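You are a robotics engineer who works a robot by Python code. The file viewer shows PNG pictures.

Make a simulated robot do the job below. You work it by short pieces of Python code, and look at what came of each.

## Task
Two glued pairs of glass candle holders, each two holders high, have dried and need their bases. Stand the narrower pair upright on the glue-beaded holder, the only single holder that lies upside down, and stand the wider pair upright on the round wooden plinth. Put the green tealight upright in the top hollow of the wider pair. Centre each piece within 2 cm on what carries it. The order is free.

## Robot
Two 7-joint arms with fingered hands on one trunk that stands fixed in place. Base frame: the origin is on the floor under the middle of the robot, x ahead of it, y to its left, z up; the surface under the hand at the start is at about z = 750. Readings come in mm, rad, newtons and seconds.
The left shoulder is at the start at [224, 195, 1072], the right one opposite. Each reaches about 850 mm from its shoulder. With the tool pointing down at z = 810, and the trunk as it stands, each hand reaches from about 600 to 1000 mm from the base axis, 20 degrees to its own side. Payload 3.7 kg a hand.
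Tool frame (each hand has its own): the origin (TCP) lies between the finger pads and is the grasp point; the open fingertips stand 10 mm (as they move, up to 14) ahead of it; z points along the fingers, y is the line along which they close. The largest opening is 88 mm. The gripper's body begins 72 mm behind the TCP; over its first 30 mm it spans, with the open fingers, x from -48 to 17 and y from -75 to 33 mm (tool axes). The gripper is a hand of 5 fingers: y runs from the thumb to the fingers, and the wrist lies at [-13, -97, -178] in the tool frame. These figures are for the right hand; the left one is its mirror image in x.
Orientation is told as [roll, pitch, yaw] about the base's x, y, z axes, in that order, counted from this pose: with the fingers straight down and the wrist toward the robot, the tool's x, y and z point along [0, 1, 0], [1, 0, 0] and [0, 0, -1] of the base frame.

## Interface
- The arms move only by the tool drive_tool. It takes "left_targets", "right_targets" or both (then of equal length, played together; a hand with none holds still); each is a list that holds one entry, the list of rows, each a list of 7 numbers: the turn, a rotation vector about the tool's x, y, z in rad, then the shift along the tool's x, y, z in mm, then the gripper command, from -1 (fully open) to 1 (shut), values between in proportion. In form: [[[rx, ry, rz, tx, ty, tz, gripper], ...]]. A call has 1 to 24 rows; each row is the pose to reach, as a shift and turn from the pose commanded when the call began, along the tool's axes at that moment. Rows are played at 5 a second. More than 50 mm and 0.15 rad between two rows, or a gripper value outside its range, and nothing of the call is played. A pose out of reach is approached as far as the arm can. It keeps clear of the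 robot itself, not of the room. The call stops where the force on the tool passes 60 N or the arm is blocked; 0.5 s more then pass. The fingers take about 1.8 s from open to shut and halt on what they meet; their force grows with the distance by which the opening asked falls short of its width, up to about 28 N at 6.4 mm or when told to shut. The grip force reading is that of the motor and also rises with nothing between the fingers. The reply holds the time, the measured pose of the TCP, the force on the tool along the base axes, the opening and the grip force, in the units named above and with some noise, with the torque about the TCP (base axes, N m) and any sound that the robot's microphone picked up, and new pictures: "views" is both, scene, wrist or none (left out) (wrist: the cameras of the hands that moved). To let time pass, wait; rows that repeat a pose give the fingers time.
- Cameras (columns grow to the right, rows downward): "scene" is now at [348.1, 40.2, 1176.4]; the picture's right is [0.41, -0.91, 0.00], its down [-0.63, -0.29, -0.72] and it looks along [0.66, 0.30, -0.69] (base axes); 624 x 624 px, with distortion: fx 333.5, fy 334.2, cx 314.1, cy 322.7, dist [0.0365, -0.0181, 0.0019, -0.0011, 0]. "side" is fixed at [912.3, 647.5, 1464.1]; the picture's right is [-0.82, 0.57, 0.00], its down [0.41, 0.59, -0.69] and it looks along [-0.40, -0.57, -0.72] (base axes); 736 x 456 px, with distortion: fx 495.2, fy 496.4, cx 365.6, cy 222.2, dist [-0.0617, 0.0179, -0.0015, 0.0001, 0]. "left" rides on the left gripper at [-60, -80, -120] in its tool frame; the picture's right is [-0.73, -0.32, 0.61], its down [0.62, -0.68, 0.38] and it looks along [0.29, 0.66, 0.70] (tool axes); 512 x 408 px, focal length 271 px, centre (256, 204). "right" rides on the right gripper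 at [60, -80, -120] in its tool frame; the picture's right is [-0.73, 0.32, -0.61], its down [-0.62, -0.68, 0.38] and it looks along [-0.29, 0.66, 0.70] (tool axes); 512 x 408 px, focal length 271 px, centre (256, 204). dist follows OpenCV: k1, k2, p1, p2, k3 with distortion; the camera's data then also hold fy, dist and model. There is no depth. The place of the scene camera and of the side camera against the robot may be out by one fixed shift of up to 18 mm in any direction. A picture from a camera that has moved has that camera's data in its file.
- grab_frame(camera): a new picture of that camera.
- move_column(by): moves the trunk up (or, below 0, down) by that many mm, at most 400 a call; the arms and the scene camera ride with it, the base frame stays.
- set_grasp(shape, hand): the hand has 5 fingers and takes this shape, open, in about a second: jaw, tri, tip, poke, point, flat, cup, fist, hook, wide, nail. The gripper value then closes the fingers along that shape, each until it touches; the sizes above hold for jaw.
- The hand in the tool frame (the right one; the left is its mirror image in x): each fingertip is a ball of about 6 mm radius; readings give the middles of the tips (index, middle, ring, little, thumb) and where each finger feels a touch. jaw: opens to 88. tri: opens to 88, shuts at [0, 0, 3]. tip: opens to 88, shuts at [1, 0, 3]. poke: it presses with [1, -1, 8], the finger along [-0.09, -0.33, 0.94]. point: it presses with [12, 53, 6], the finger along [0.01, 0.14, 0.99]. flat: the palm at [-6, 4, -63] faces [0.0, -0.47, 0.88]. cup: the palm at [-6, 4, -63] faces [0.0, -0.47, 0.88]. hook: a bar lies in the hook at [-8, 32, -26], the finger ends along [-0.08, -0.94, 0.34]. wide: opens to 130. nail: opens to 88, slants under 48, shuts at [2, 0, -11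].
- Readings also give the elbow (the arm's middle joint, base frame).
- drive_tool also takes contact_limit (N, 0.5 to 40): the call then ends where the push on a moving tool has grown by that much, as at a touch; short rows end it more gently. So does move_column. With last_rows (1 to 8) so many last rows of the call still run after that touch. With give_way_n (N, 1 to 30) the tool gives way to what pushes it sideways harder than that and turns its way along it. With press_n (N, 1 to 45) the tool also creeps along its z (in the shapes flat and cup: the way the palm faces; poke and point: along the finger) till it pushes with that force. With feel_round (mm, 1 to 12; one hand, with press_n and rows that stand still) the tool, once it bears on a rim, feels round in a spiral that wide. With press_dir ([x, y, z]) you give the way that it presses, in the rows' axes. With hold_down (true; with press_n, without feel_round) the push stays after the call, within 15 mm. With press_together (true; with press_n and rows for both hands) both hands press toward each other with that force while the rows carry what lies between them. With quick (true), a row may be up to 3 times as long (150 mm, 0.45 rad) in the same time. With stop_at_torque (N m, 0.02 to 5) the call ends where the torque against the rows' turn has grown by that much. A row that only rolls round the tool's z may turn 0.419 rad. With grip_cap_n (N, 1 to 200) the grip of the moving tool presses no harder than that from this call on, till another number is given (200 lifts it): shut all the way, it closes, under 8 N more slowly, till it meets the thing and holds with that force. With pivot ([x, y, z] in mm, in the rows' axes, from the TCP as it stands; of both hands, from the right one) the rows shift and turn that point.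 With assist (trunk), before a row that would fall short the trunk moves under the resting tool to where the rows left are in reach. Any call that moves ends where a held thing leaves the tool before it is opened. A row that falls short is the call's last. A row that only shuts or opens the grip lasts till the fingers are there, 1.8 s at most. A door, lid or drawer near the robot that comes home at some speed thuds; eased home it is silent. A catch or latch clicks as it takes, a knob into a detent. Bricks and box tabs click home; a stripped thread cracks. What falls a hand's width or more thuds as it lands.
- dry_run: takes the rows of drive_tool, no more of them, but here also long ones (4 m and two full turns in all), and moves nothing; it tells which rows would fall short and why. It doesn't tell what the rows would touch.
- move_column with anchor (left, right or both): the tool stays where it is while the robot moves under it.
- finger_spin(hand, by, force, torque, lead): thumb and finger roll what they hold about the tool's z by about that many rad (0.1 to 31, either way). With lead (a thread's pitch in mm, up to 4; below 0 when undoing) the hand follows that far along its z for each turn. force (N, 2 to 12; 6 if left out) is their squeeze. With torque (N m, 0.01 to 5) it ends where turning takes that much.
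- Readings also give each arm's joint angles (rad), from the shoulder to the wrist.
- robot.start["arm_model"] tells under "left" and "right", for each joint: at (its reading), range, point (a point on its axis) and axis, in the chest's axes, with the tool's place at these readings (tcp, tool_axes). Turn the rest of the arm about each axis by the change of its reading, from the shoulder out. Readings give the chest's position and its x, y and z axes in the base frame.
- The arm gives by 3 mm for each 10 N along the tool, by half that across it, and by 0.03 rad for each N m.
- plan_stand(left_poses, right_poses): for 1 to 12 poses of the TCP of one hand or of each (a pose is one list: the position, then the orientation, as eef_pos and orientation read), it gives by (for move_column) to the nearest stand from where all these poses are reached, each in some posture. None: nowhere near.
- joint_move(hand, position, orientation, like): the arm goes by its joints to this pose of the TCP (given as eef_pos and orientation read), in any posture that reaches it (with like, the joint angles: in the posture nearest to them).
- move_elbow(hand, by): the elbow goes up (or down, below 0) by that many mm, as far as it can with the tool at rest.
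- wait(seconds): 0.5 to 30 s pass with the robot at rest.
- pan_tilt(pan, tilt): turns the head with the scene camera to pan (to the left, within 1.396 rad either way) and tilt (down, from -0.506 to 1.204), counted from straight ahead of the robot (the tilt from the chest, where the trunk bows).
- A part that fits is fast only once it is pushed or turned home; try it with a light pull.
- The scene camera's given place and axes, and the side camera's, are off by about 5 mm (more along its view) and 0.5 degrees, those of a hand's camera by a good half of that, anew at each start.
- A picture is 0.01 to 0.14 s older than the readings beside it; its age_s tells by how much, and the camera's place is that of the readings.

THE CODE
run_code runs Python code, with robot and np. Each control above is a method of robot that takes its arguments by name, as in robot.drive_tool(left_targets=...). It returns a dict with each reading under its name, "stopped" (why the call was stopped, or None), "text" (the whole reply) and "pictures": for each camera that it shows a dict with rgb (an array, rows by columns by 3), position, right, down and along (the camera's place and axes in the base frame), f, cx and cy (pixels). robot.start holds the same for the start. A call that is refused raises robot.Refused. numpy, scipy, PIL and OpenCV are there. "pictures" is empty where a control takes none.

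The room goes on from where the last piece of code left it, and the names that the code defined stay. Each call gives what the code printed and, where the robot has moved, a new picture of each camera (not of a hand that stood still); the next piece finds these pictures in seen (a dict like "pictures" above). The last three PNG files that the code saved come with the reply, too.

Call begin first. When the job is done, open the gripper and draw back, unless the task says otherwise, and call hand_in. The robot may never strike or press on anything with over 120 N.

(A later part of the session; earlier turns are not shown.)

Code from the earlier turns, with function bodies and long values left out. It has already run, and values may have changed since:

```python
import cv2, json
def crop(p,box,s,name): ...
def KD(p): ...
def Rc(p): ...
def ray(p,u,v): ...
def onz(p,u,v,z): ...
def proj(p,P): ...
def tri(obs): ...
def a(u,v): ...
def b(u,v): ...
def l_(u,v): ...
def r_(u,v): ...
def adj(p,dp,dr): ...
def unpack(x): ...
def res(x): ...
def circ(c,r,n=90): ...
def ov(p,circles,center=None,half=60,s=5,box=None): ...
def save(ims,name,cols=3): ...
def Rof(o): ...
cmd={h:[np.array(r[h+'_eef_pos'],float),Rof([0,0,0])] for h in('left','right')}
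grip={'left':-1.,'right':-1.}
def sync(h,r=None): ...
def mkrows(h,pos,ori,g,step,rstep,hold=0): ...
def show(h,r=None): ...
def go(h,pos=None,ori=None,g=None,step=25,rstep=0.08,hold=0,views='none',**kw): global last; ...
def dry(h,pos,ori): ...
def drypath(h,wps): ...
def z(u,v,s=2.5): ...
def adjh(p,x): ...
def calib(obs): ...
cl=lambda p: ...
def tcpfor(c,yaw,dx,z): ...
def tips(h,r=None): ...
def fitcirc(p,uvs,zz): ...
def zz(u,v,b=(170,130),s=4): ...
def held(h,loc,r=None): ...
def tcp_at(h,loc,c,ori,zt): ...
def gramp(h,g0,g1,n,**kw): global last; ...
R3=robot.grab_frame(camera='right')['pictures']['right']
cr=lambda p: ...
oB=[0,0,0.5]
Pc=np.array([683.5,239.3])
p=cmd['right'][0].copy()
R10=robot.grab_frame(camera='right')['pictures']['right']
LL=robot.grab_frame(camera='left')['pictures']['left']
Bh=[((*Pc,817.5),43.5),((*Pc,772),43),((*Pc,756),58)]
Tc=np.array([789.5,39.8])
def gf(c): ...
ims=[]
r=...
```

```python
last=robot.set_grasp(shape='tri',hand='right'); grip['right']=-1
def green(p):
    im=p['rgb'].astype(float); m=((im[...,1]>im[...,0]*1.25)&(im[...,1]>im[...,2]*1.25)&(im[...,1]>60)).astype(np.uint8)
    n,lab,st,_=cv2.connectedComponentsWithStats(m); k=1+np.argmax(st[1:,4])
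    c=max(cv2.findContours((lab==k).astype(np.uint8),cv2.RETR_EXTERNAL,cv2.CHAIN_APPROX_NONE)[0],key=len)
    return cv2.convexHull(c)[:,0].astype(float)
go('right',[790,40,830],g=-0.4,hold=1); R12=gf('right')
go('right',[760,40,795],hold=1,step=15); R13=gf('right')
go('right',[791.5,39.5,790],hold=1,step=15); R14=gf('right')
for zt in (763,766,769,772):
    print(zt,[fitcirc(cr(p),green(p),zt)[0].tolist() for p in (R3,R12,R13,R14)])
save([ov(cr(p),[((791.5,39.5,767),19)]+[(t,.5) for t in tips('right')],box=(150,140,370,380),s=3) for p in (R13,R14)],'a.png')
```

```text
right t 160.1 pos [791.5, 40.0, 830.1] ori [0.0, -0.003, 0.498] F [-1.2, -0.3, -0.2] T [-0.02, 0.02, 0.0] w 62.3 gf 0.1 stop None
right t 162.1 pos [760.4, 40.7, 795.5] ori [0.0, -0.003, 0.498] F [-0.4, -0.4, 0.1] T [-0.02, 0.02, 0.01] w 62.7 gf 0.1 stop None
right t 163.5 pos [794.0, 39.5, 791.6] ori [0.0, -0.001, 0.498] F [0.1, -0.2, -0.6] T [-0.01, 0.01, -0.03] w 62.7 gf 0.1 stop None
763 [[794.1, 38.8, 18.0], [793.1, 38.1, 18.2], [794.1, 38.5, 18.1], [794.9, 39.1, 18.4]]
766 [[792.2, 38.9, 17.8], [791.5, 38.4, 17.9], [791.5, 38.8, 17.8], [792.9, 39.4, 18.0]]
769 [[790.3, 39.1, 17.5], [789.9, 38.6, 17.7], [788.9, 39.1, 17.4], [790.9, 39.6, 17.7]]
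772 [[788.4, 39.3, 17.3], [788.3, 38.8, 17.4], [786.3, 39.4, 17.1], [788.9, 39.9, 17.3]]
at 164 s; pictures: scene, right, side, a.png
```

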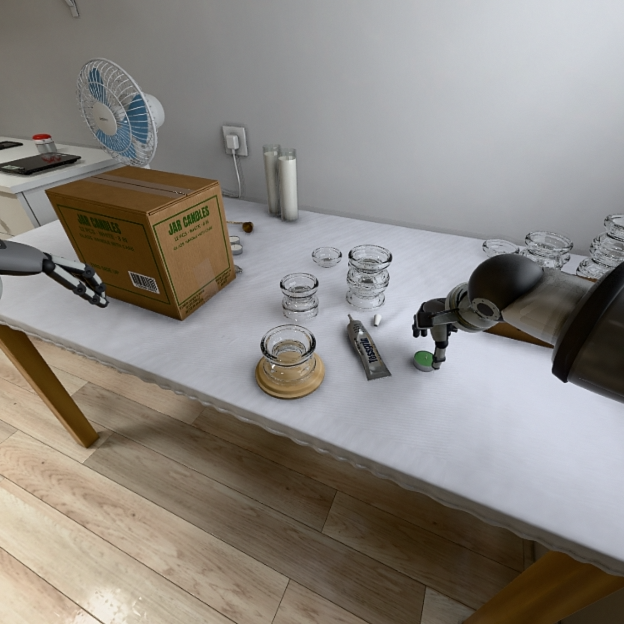

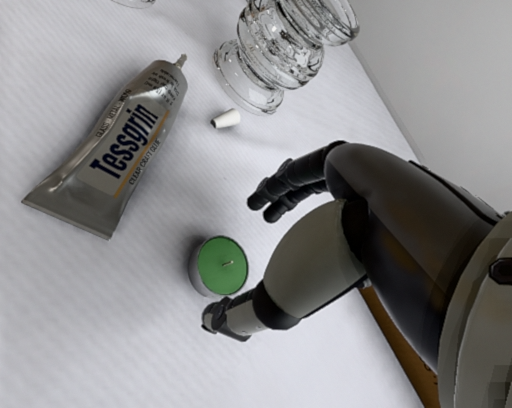

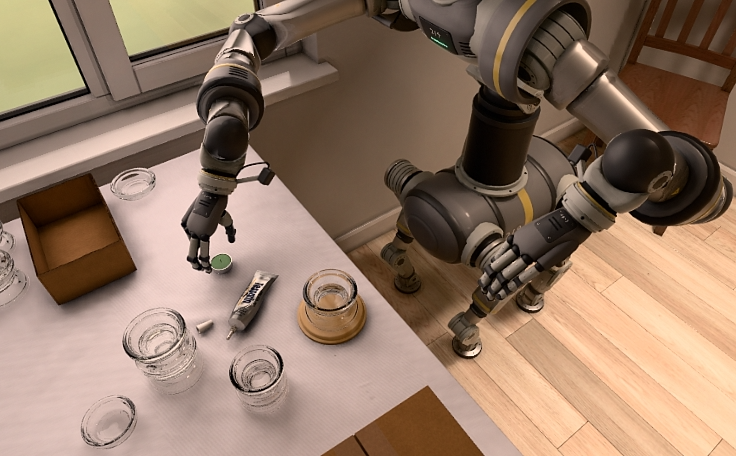

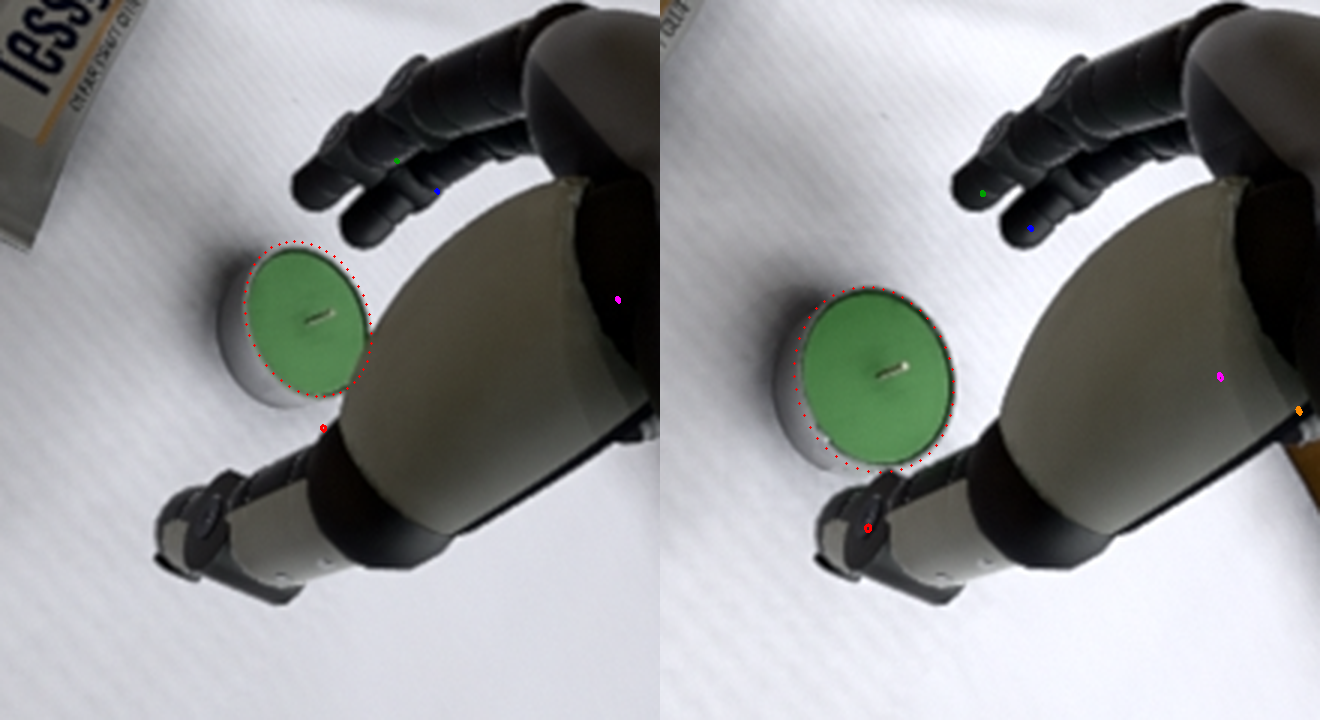

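```python
Tc=np.array([792.8,39.2])
go('right',[Tc[0]-1,Tc[1],775],g=-0.2,step=5,hold=1,contact_limit=3)
e=np.array([*Tc,764.5])-np.array(last['right_eef_pos'])
go('right',cmd['right'][0]+e,step=3,hold=1,contact_limit=3)
print(tips('right').round(1))
R15=gf('right')
save([ov(cr(R15),[((*Tc,766),18.7)]+[(t,.5) for t in tips('right')],box=(150,140,370,380),s=4)],'a.png')
```

```text
right t 167.2 pos [794.7, 40.9, 775.8] ori [0.0, -0.001, 0.498] F [0.0, -1.0, -0.1] T [0.0, -0.02, 0.03] w 54.4 gf 0.2 stop None
right t 168.7 pos [792.0, 38.8, 763.8] ori [0.0, -0.003, 0.498] F [0.4, 0.2, 0.9] T [0.02, -0.01, 0.01] w 54.4 gf 0.0 stop None
[[817.5  60.6 760.1]
 [824.2  48.7 761.3]
 [796.2  17.8 811.1]
 [800.7   8.  815.2]
 [762.8  22.6 760.8]]
at 169 s; pictures: scene, right, side, a.png
```

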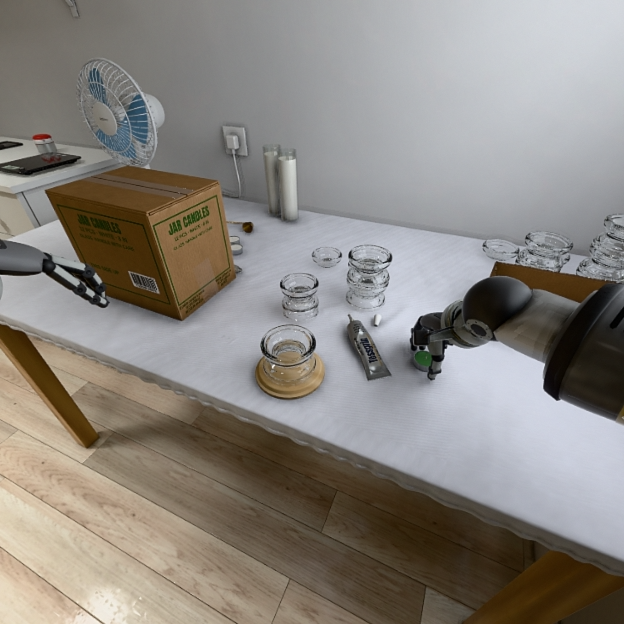

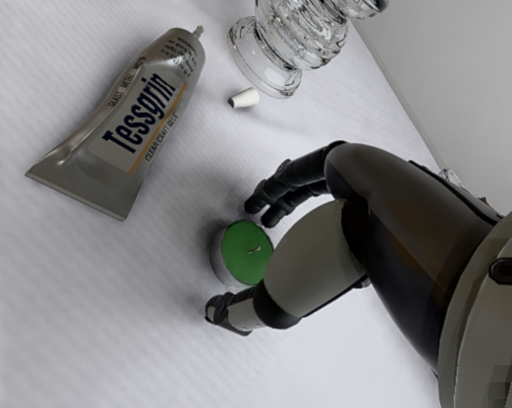

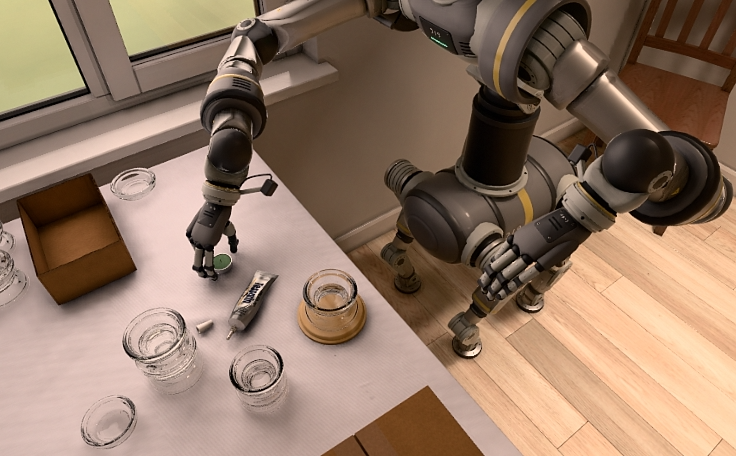

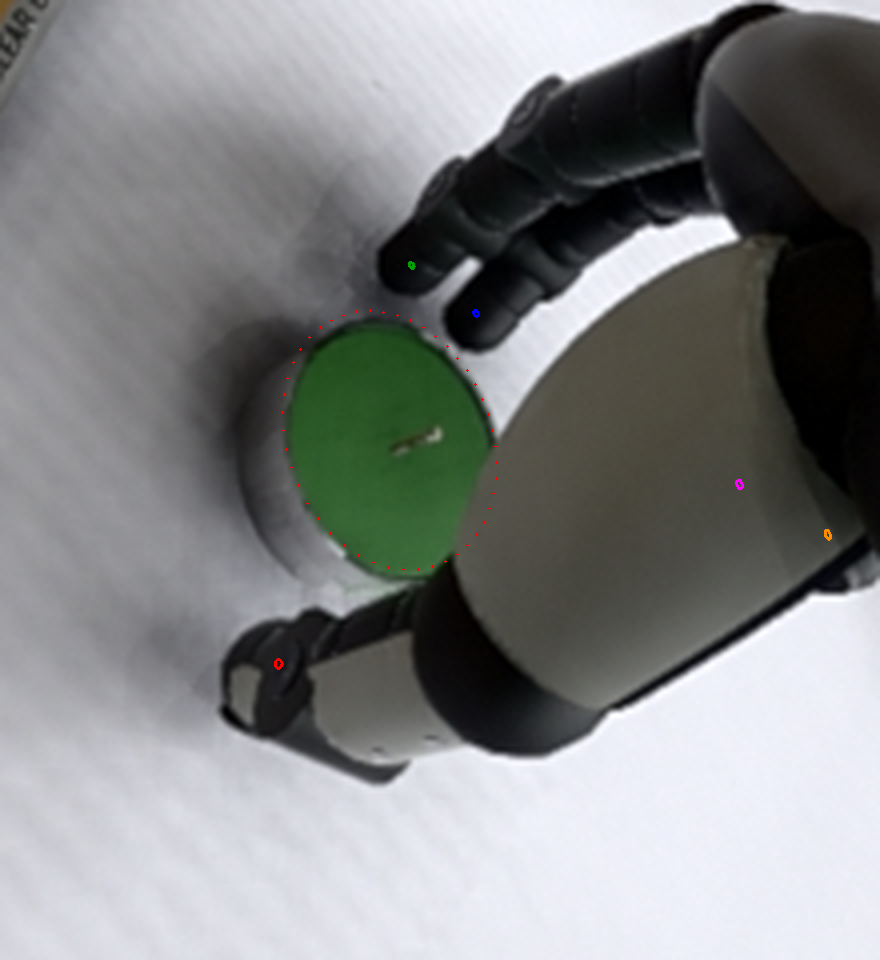

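```python
r=go('right',g=1,hold=4,grip_cap_n=6); print(r['right_fingertips'],r.get('right_touch'))
zg=r['right_eef_pos'][2]
R16=gf('right')
p=cmd['right'][0].copy()
r=go('right',p+[0,0,25],step=5,hold=1); print(r['right_fingertips'],r.get('right_touch'))
R17=gf('right')
save([ov(cr(p),[],box=(170,160,340,360),s=4) for p in (R16,R17)],'a.png')
```

```text
right t 173.2 pos [792.1, 38.6, 763.9] ori [0.0, -0.003, 0.498] F [0.1, -0.2, 0.1] T [-0.02, -0.01, 0.02] w 31.2 gf 4.6 stop None
[[8.4, 19.0, 2.8], [-7.4, 21.3, 3.3], [-20.4, -5.3, -50.4], [-29.7, -7.3, -55.6], [1.5, -24.6, 2.4]] [[5.8, 14.6, 2.8], [-6.9, 16.4, 2.9], None, None, [-0.9, -19.9, 2.3]]
right t 175.0 pos [791.2, 37.6, 787.8] ori [0.0, -0.003, 0.498] F [0.3, -0.3, -1.3] T [0.01, 0.0, 0.01] w 31.2 gf 4.5 stop None
[[8.4, 19.0, 2.8], [-7.4, 21.3, 3.3], [-20.5, -4.6, -51.9], [-30.6, -4.8, -56.9], [-0.3, -24.5, 2.4]] [[5.4, 14.9, 2.7], [-7.2, 15.5, 2.8], None, None, [-0.7, -19.9, 2.6]]
at 176 s; pictures: scene, right, side, a.png
```

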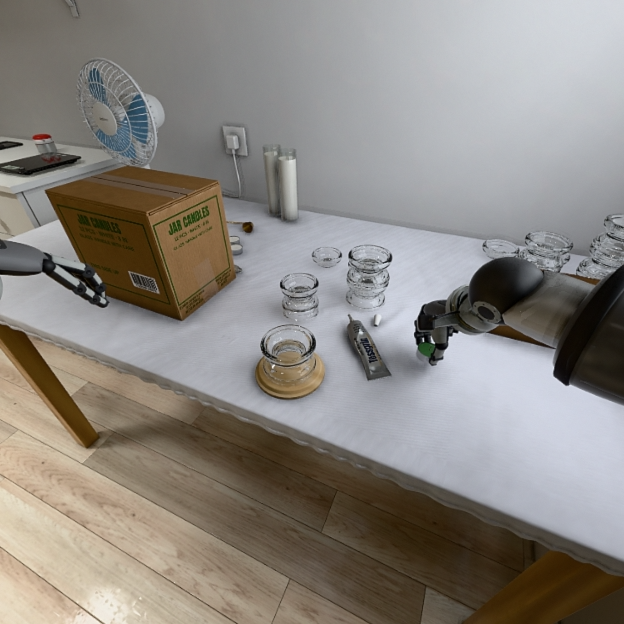

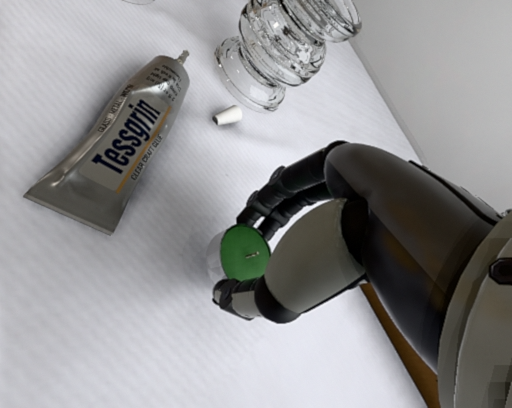

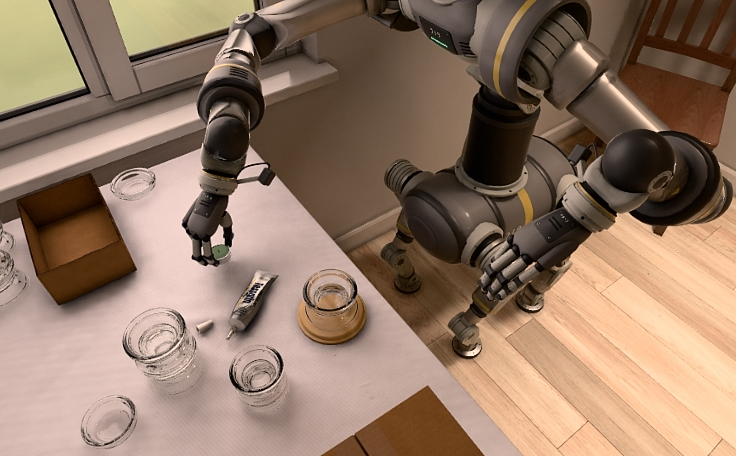

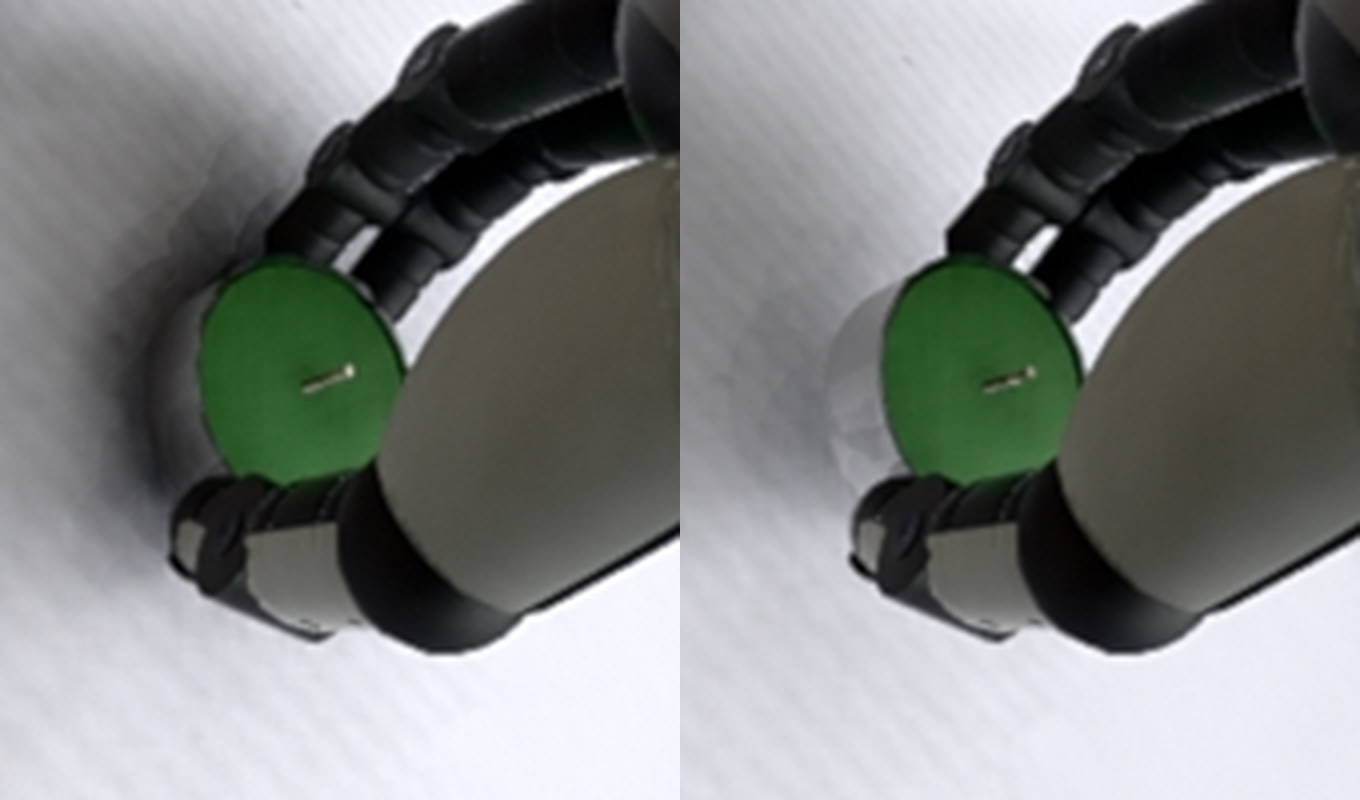

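```python
p=cmd['right'][0].copy()
go('right',[p[0],p[1],862],step=15)
locT=[-2,-1.6,0]
r=go('right',tcp_at('right',locT,Pc,oB,858),step=15,hold=1); print(r['right_touch'])
e=np.r_[Pc-held('right',locT)[:2],0]
r=go('right',cmd['right'][0]+e+[0,0,-18],step=6,hold=1,views='both',contact_limit=3); print(held('right',locT),r['right_touch'])
R18=gf('right'); LL=gf('left')
Bh=[((*Pc,817.5),43.5),(held('right',[-2,-1.6,-1.5]),18.3),((*Pc,802),18.3)]
save([ov(cr(R18),Bh,box=(70,130,370,408),s=3),ov(cl(LL),Bh,box=(270,0,450,160),s=5)],'a.png')
```

```text
right t 179.1 pos [789.3, 38.1, 861.7] ori [0.0, -0.003, 0.498] F [0.7, -0.4, -0.2] T [-0.01, -0.02, 0.02] w 31.2 gf 4.2 stop None
right t 183.0 pos [685.3, 241.0, 858.3] ori [0.0, -0.003, 0.498] F [0.6, 0.1, 0.3] T [-0.03, 0.03, 0.03] w 31.2 gf 4.6 stop None
[[5.3, 15.0, 2.3], [-6.1, 16.2, 2.9], None, None, [0.3, -19.9, 2.6]]
right t 184.6 pos [683.2, 244.0, 840.0] ori [0.0, -0.003, 0.498] F [0.4, -0.7, 0.6] T [0.0, -0.02, 0.0] w 31.2 gf 4.4 stop None
[682.74968171 241.47865306 839.99520001] [[5.9, 15.4, 2.9], [-7.3, 15.2, 3.1], None, None, [-0.1, -20.5, 3.2]]
at 186 s; pictures: scene, right, side, a.png
```

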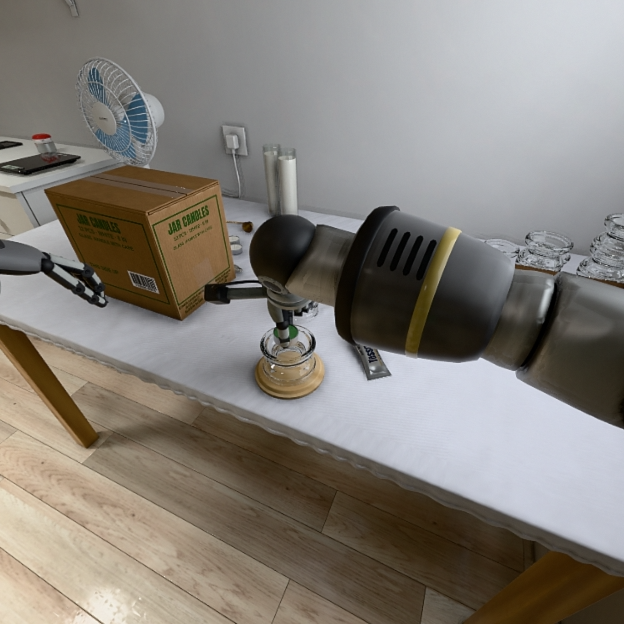

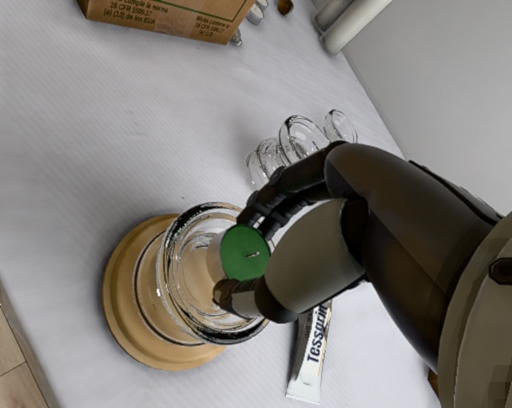

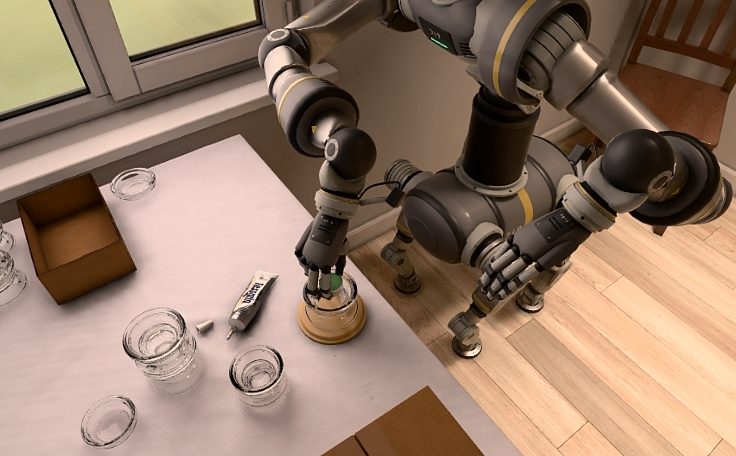

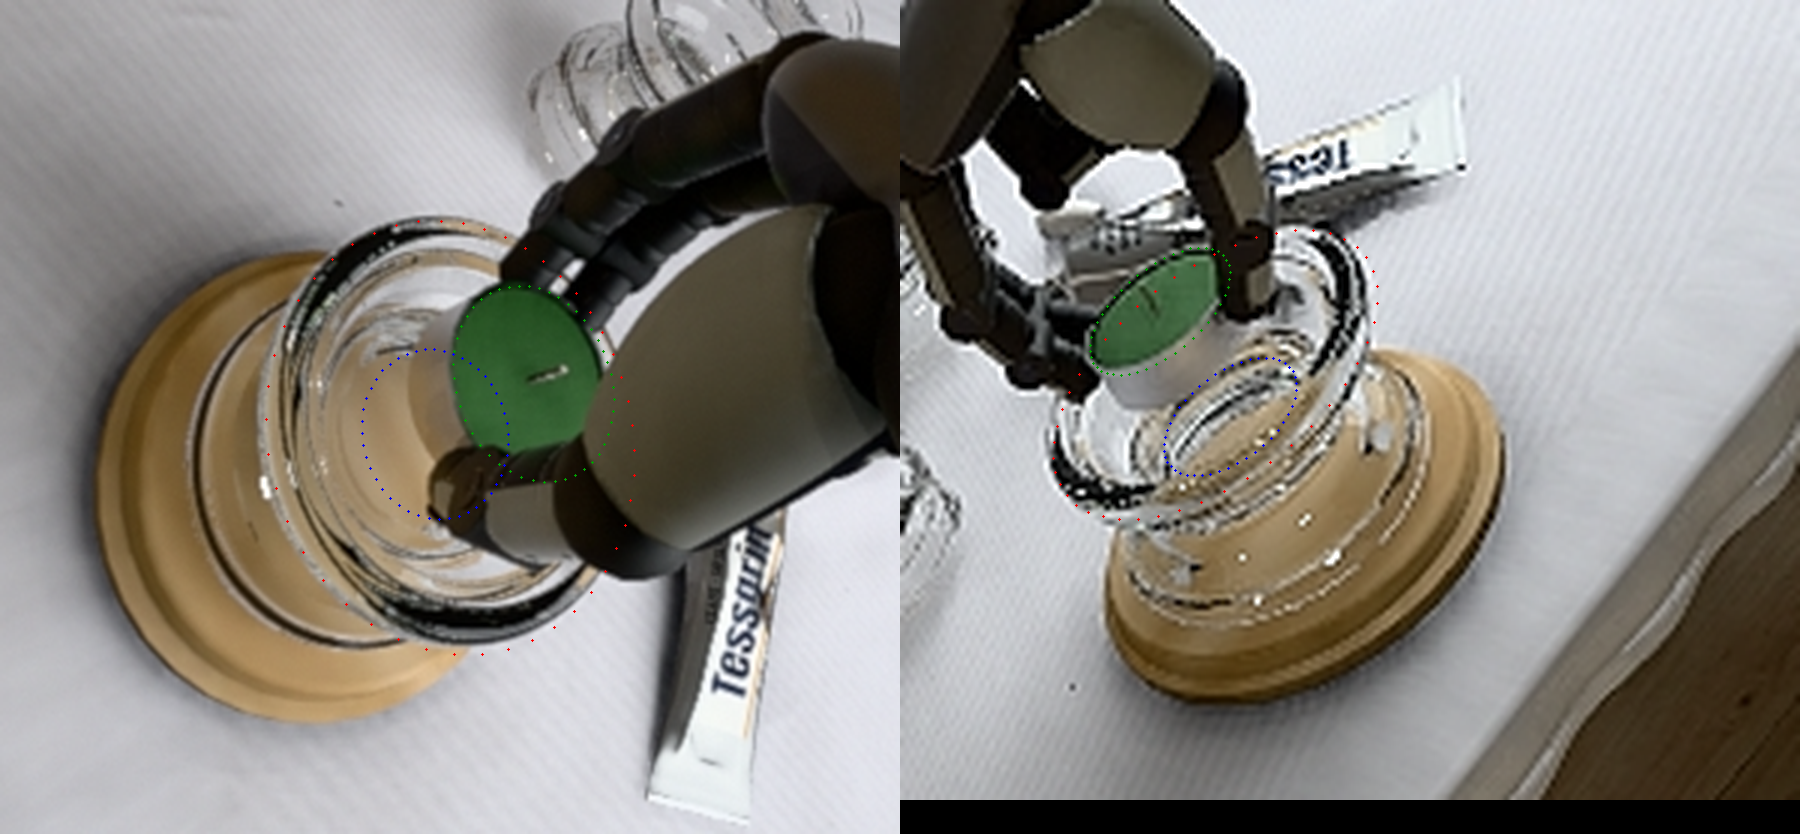

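```python
p=cmd['right'][0].copy()
go('right',[p[0],p[1]-1.2,826],step=3,contact_limit=2); print(held('right',locT),last['right_touch'])
if not last['stopped']:
    r=go('right',[p[0],p[1]-1.2,806],step=1,contact_limit=1.5)
r2=robot.wait(seconds=1); last=r2; print(r2['right_eef_pos'],held('right',locT),r2['right_mean force'],r2['right_torque'],r2['right_touch'])
R19=gf('right'); LL=gf('left')
Bh=[((*Pc,817.5),43.5),(held('right',[-2,-1.6,-1.5]),18.3)]
save([ov(cr(R19),Bh,box=(70,130,370,408),s=3),ov(cl(LL),Bh,box=(270,0,450,160),s=5)],'a.png')
```

```text
right t 189.0 pos [683.6, 242.4, 825.9] ori [0.0, -0.001, 0.498] F [-0.2, 0.0, -0.1] T [0.03, 0.01, 0.04] w 31.2 gf 4.7 stop None
[683.14967608 239.87865    825.8984    ] [[5.8, 15.3, 4.1], [-7.4, 15.6, 2.7], None, None, [0.4, -19.5, 3.0]]
!! deviation stopped in row 7 (right hand): the force on the tool changed by as much as was asked; the commanded pose now lies on the row's line, as far along as the tool got
time: 191.1
left_eef_pos: [500.2, 438.3, 930.1]
left_orientation: [0.005, -0.002, -0.298]
left_wrist_force: [0.1, -1.1, -0.1]
left_torque: [0.01, 0.01, -0.02]
left_width: 97.5
left_grip_force: 0.0
left_shape: wide
left_fingertips: [[-5.1, 55.2, -0.3], [9.2, 57.7, -1.4], [23.6, 58.7, -4.5], [35.5, 56.5, -21.7], [0.1, -57.7, -2.6]]
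left_joint angles: [0.066, 1.018, 1.089, 2.218, 1.494, -1.534, -0.106]
left_elbow: [153.9, 492.4, 931.9]
right_eef_pos: [683.7, 242.9, 819.9]
right_orientation: [0.0, -0.003, 0.498]
right_wrist_force: [0.9, 0.3, 0.4]
right_torque: [0.01, -0.03, -0.01]
right_width: 31.
right t 191.1 pos [683.7, 242.9, 819.9] ori [0.0, -0.003, 0.498] F [0.9, 0.3, 0.4] T [0.01, -0.03, -0.01] w 31.2 gf 4.5 stop stopped in row 7 (right hand): the force on the tool changed by as much as was asked; the commanded pose now lies on the row's line, as far along as the tool got
[683.9, 242.9, 820.0] [683.44968171 240.37865306 819.99520001] [-0.3, 0.0, 0.11] [-0.03, 0.01, 0.0] [[5.4, 14.9, 2.4], [-6.5, 16.4, 2.3], None, None, [-0.4, -19.7, 3.0]]
at 193 s; pictures: scene, right, side, a.png
```

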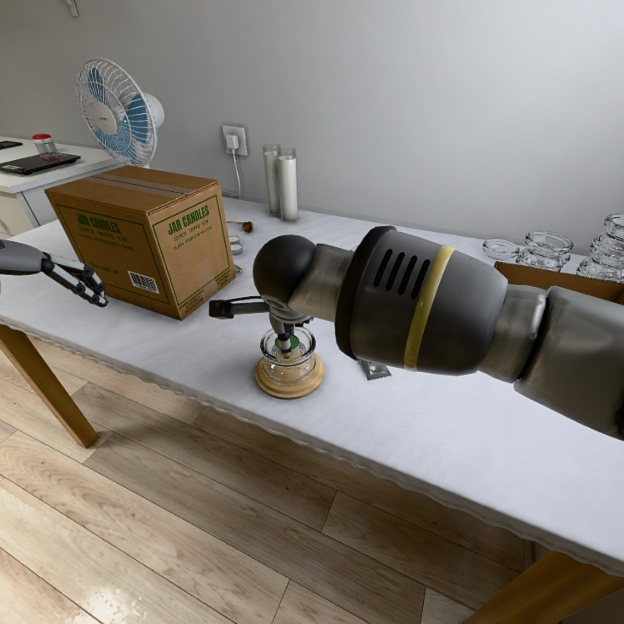

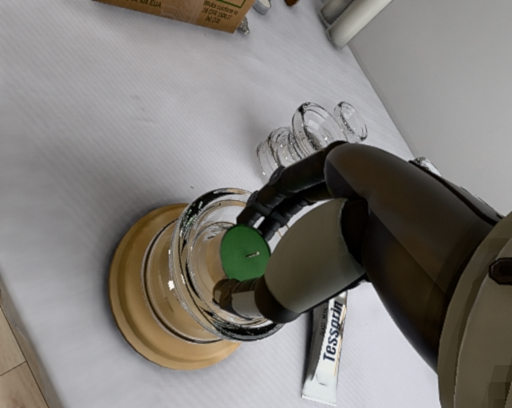

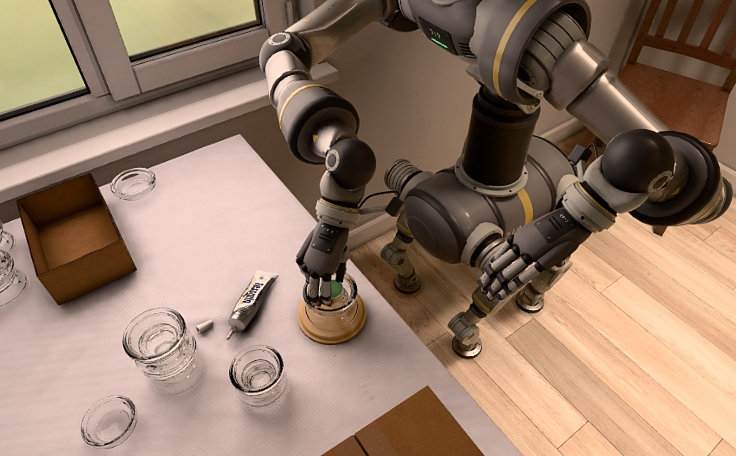

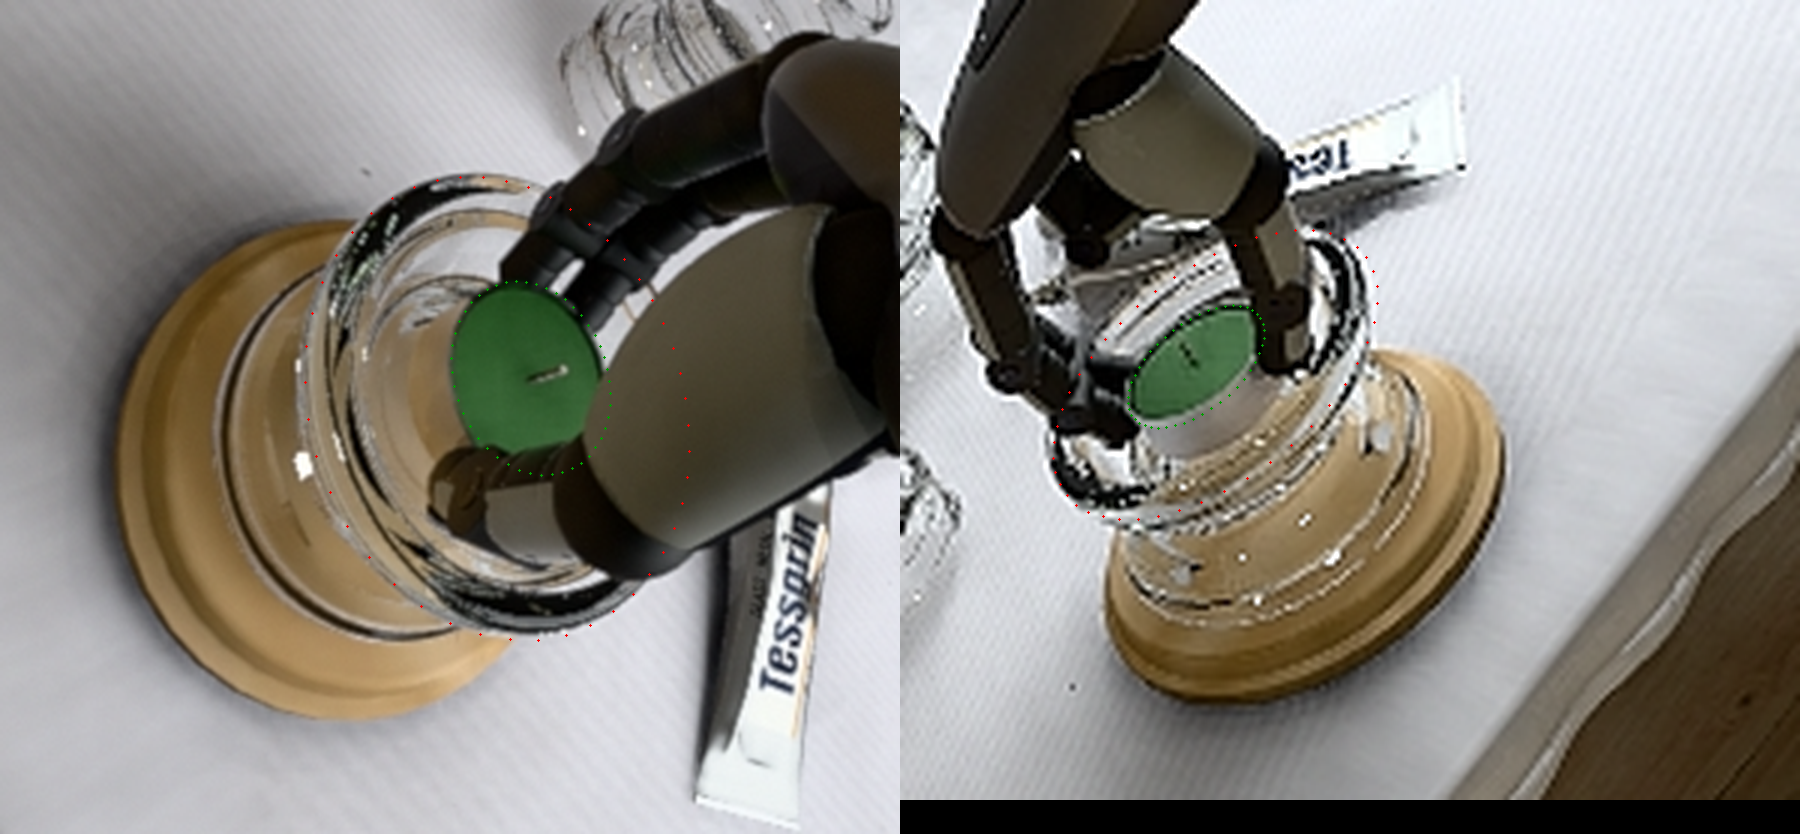

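```python
for k in range(8):
    p=cmd['right'][0].copy()
    go('right',p+[0,0,-0.8])
    r2=robot.wait(seconds=0.8); last=r2; print(r2['right_eef_pos'],r2['right_mean force'],r2['right_torque'],r2['right_touch'])
    if np.linalg.norm(r2['right_mean force'])>0.9: break
R20=gf('right'); LL=gf('left')
Bh=[((*Pc,817.5),43.5),(held('right',[-2,-1.6,-1.5]),18.3)]
save([ov(cr(R20),Bh,box=(70,130,370,408),s=3),ov(cl(LL),Bh,box=(270,0,450,160),s=5)],'a.png')
```

```text
right t 194.2 pos [684.1, 241.7, 820.1] ori [0.0, -0.005, 0.498] F [-1.0, 0.0, 0.7] T [0.02, -0.08, -0.02] w 31.1 gf 4.3 stop None
[684.1, 241.6, 820.0] [-0.64, 0.06, 1.56] [0.05, -0.07, 0.01] [[6.3, 15.1, 3.0], [-7.1, 15.6, 2.8], None, None, [0.5, -20.2, 3.4]]
at 196 s; pictures: scene, side, a.png
```

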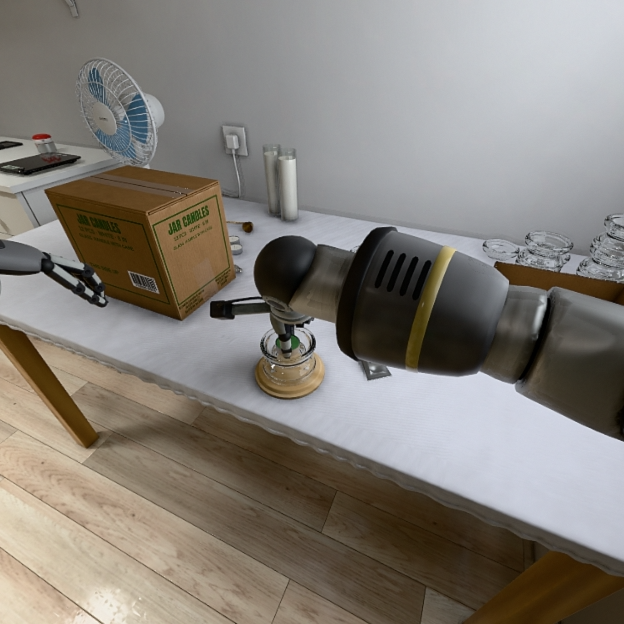

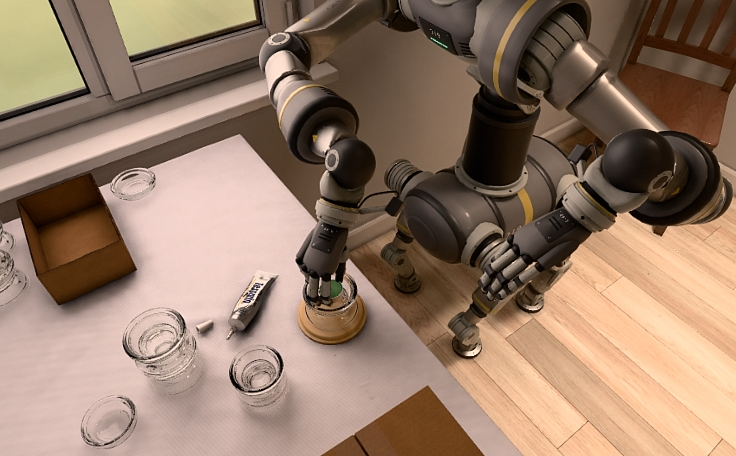

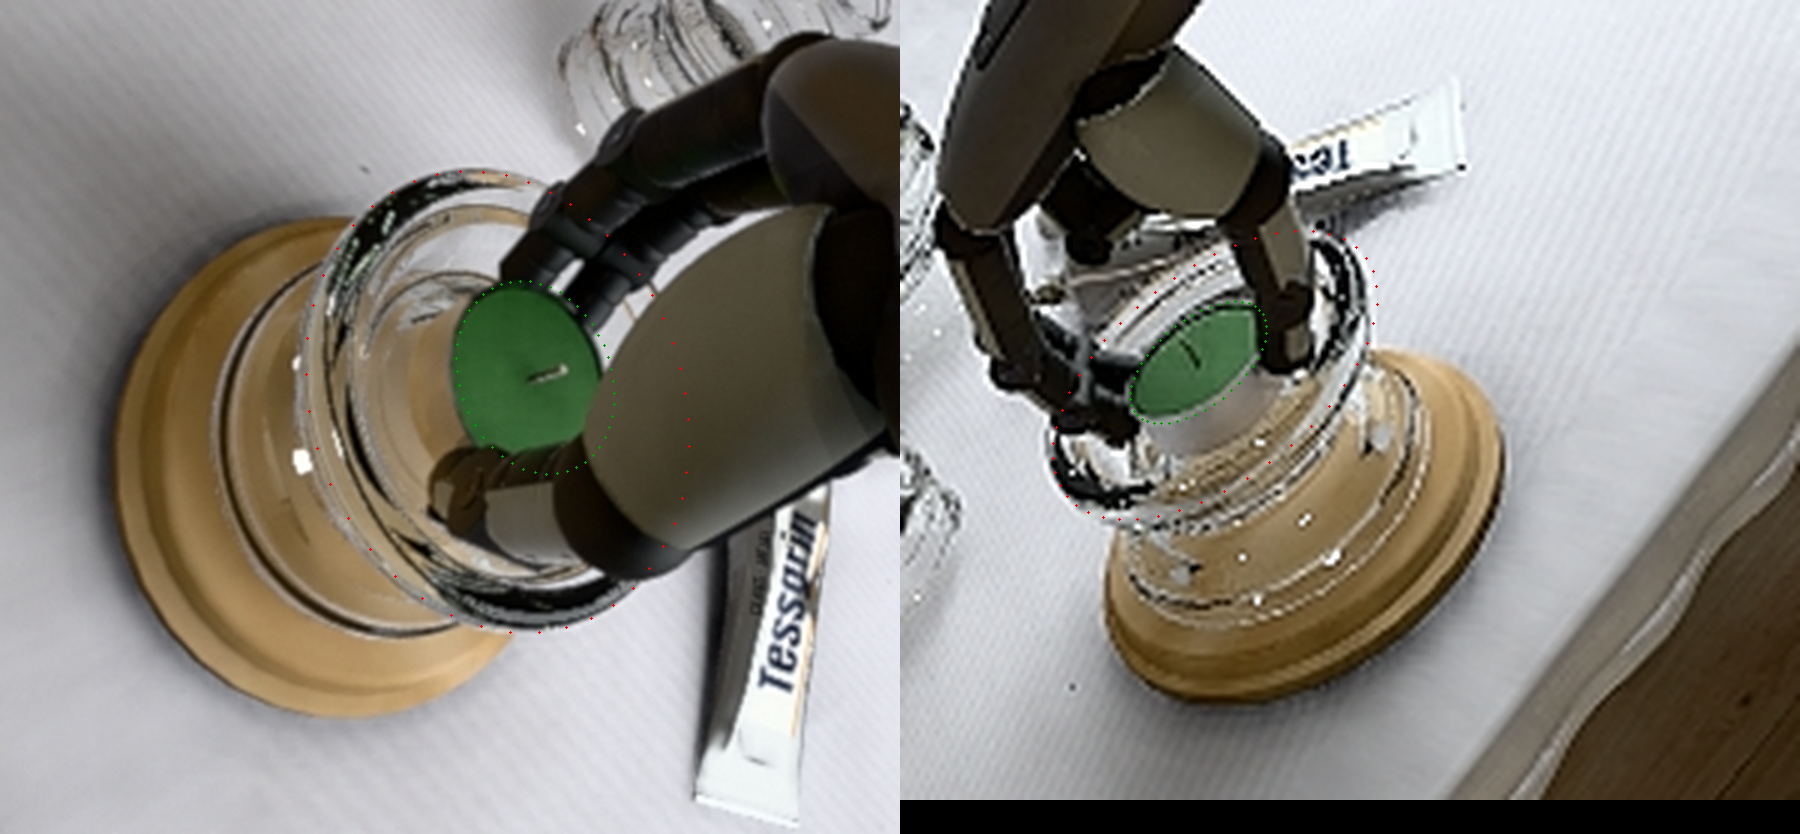

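```python
ty=Rof(oB)[:,1]
p=cmd['right'][0].copy()
go('right',p-3*ty,step=1)
r2=robot.wait(seconds=0.8); last=r2; print(r2['right_eef_pos'],r2['right_mean force'],r2['right_torque'],r2['right_touch'])
def mt(n=4):
    global last
    T=[];F=[]
    for i in range(n):
        last=robot.wait(seconds=0.5); T.append(last['right_torque']);F.append(last['right_mean force'])
    return np.mean(F,0).round(2),np.mean(T,0).round(3)
for k in range(8):
    p=cmd['right'][0].copy()
    go('right',p+[0,0,-0.8])
    r2=robot.wait(seconds=0.8); last=r2; print(r2['right_eef_pos'],r2['right_mean force'],r2['right_torque'],r2['right_touch'])
    if np.linalg.norm(r2['right_mean force'])>0.9: break
print(mt())
R20=gf('right'); LL=gf('left')
Bh=[((*Pc,817.5),43.5),(held('right',[-2,-1.6,-1.5]),18.3)]
save([ov(cr(R20),Bh,box=(70,130,370,408),s=3),ov(cl(LL),Bh,box=(270,0,450,160),s=5)],'a.png')
```

```text
right t 199.0 pos [681.2, 240.5, 819.9] ori [0.0, -0.003, 0.498] F [1.4, 0.9, 1.2] T [-0.01, 0.0, 0.01] w 31.4 gf 5.6 stop None
[681.1, 240.5, 819.9] [1.07, 0.67, 0.78] [0.0, 0.0, -0.01] [[5.9, 14.9, 3.3], [-7.2, 16.6, 3.4], None, None, [0.8, -21.1, 3.5]]
right t 200.5 pos [681.2, 241.1, 819.8] ori [0.0, -0.001, 0.498] F [0.9, 0.4, 1.1] T [0.02, 0.0, 0.01] w 29.7 gf 5.9 stop None
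[681.1, 241.2, 819.7] [1.14, 0.44, 1.26] [-0.03, 0.03, 0.0] [[5.7, 14.9, 4.1], [-6.5, 16.5, 3.4], None, None, [1.3, -21.8, 2.6]]
(array([1.3 , 0.53, 1.03]), array([-0.01 ,  0.032,  0.012]))
at 205 s; pictures: scene, side, a.png
```

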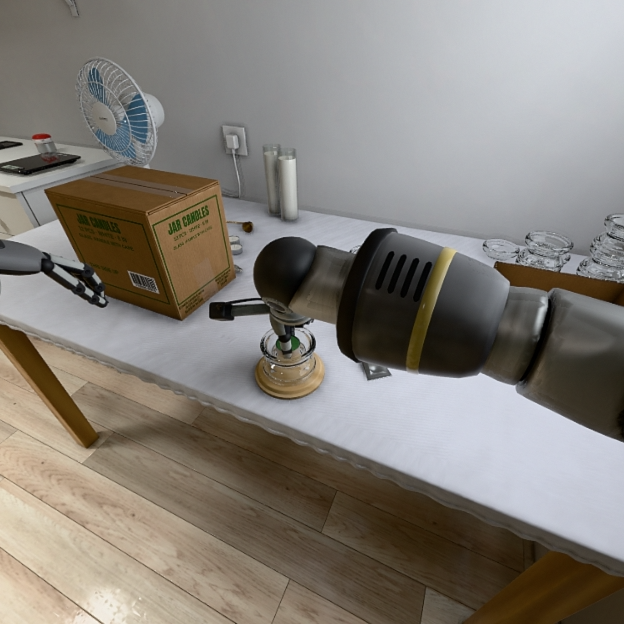

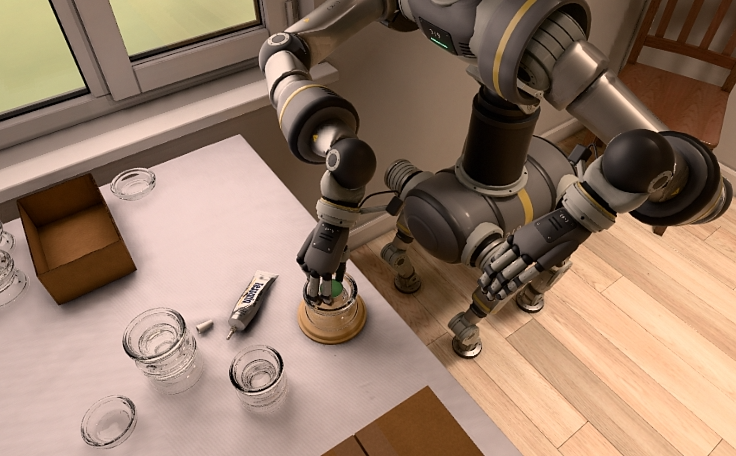

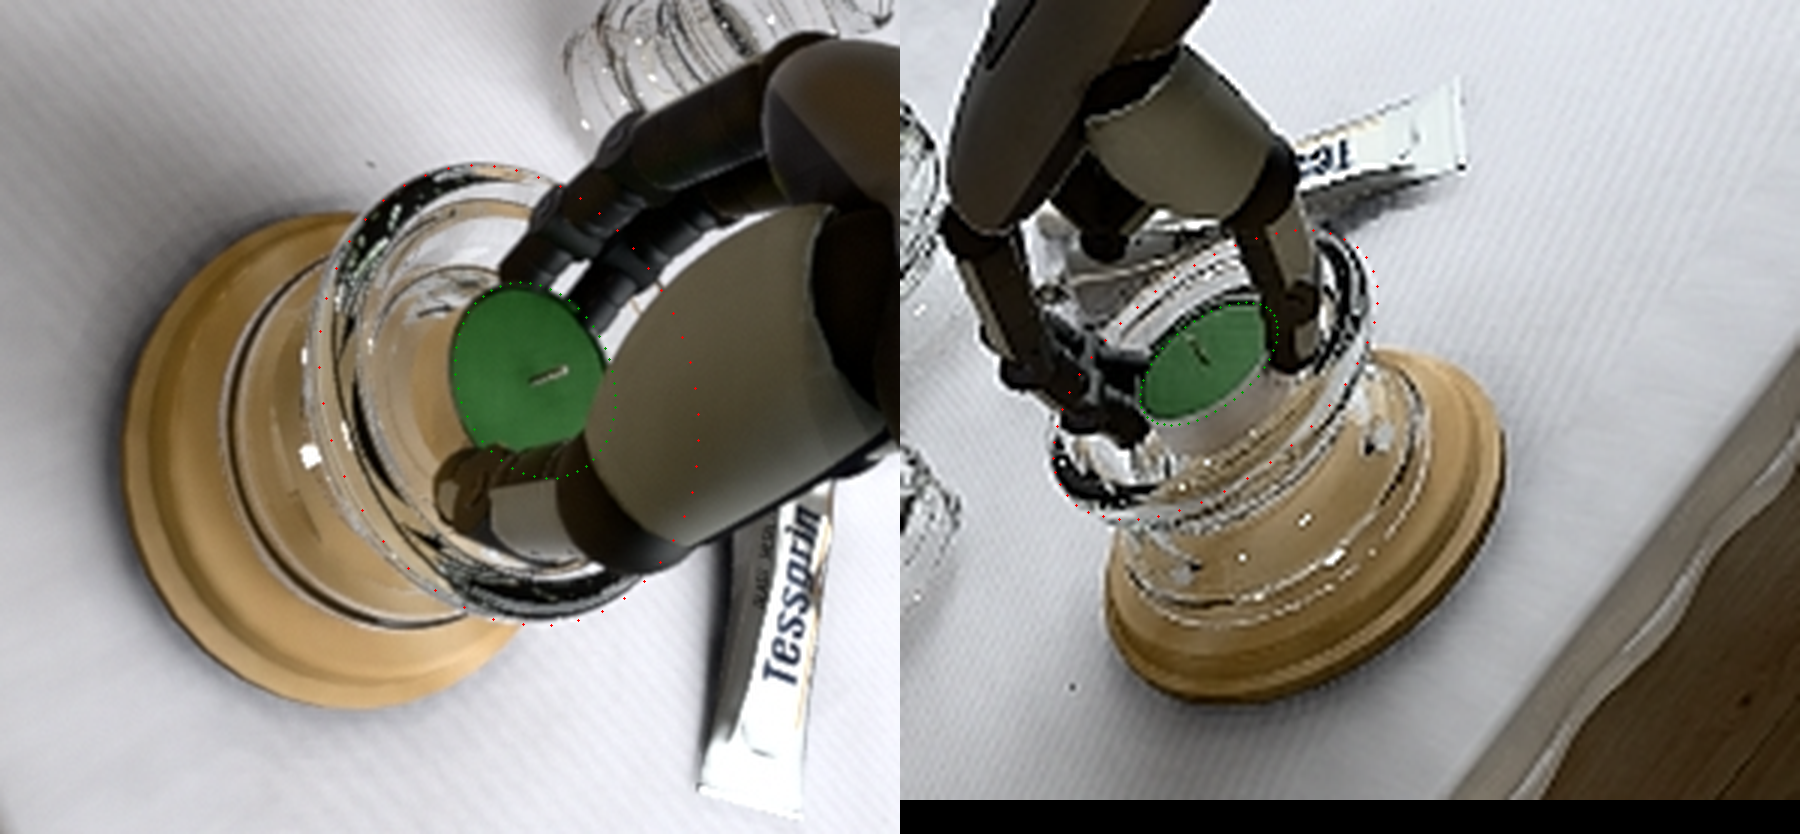

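```python
tx=Rof(oB)[:,0]
sync('right'); cmd['right'][1]=Rof(oB)
p=cmd['right'][0].copy()
go('right',p+[0,0,3.2]-1.0*tx+0.4*ty,step=1.5)
print(mt(2),last['right_eef_pos'],last['right_touch'])
```

```text
right t 207.4 pos [680.8, 239.5, 824.0] ori [0.0, -0.003, 0.498] F [-0.8, -0.2, -0.3] T [0.0, 0.02, 0.0] w 30.7 gf 5.6 stop None
(array([-0.05,  0.08, -0.26]), array([ 0.   , -0.02 , -0.005])) [680.8, 239.5, 824.1] [[6.4, 15.1, 3.4], [-5.7, 15.4, 1.9], None, None, [-0.2, -19.7, 2.4]]
at 209 s; pictures: scene, side
```

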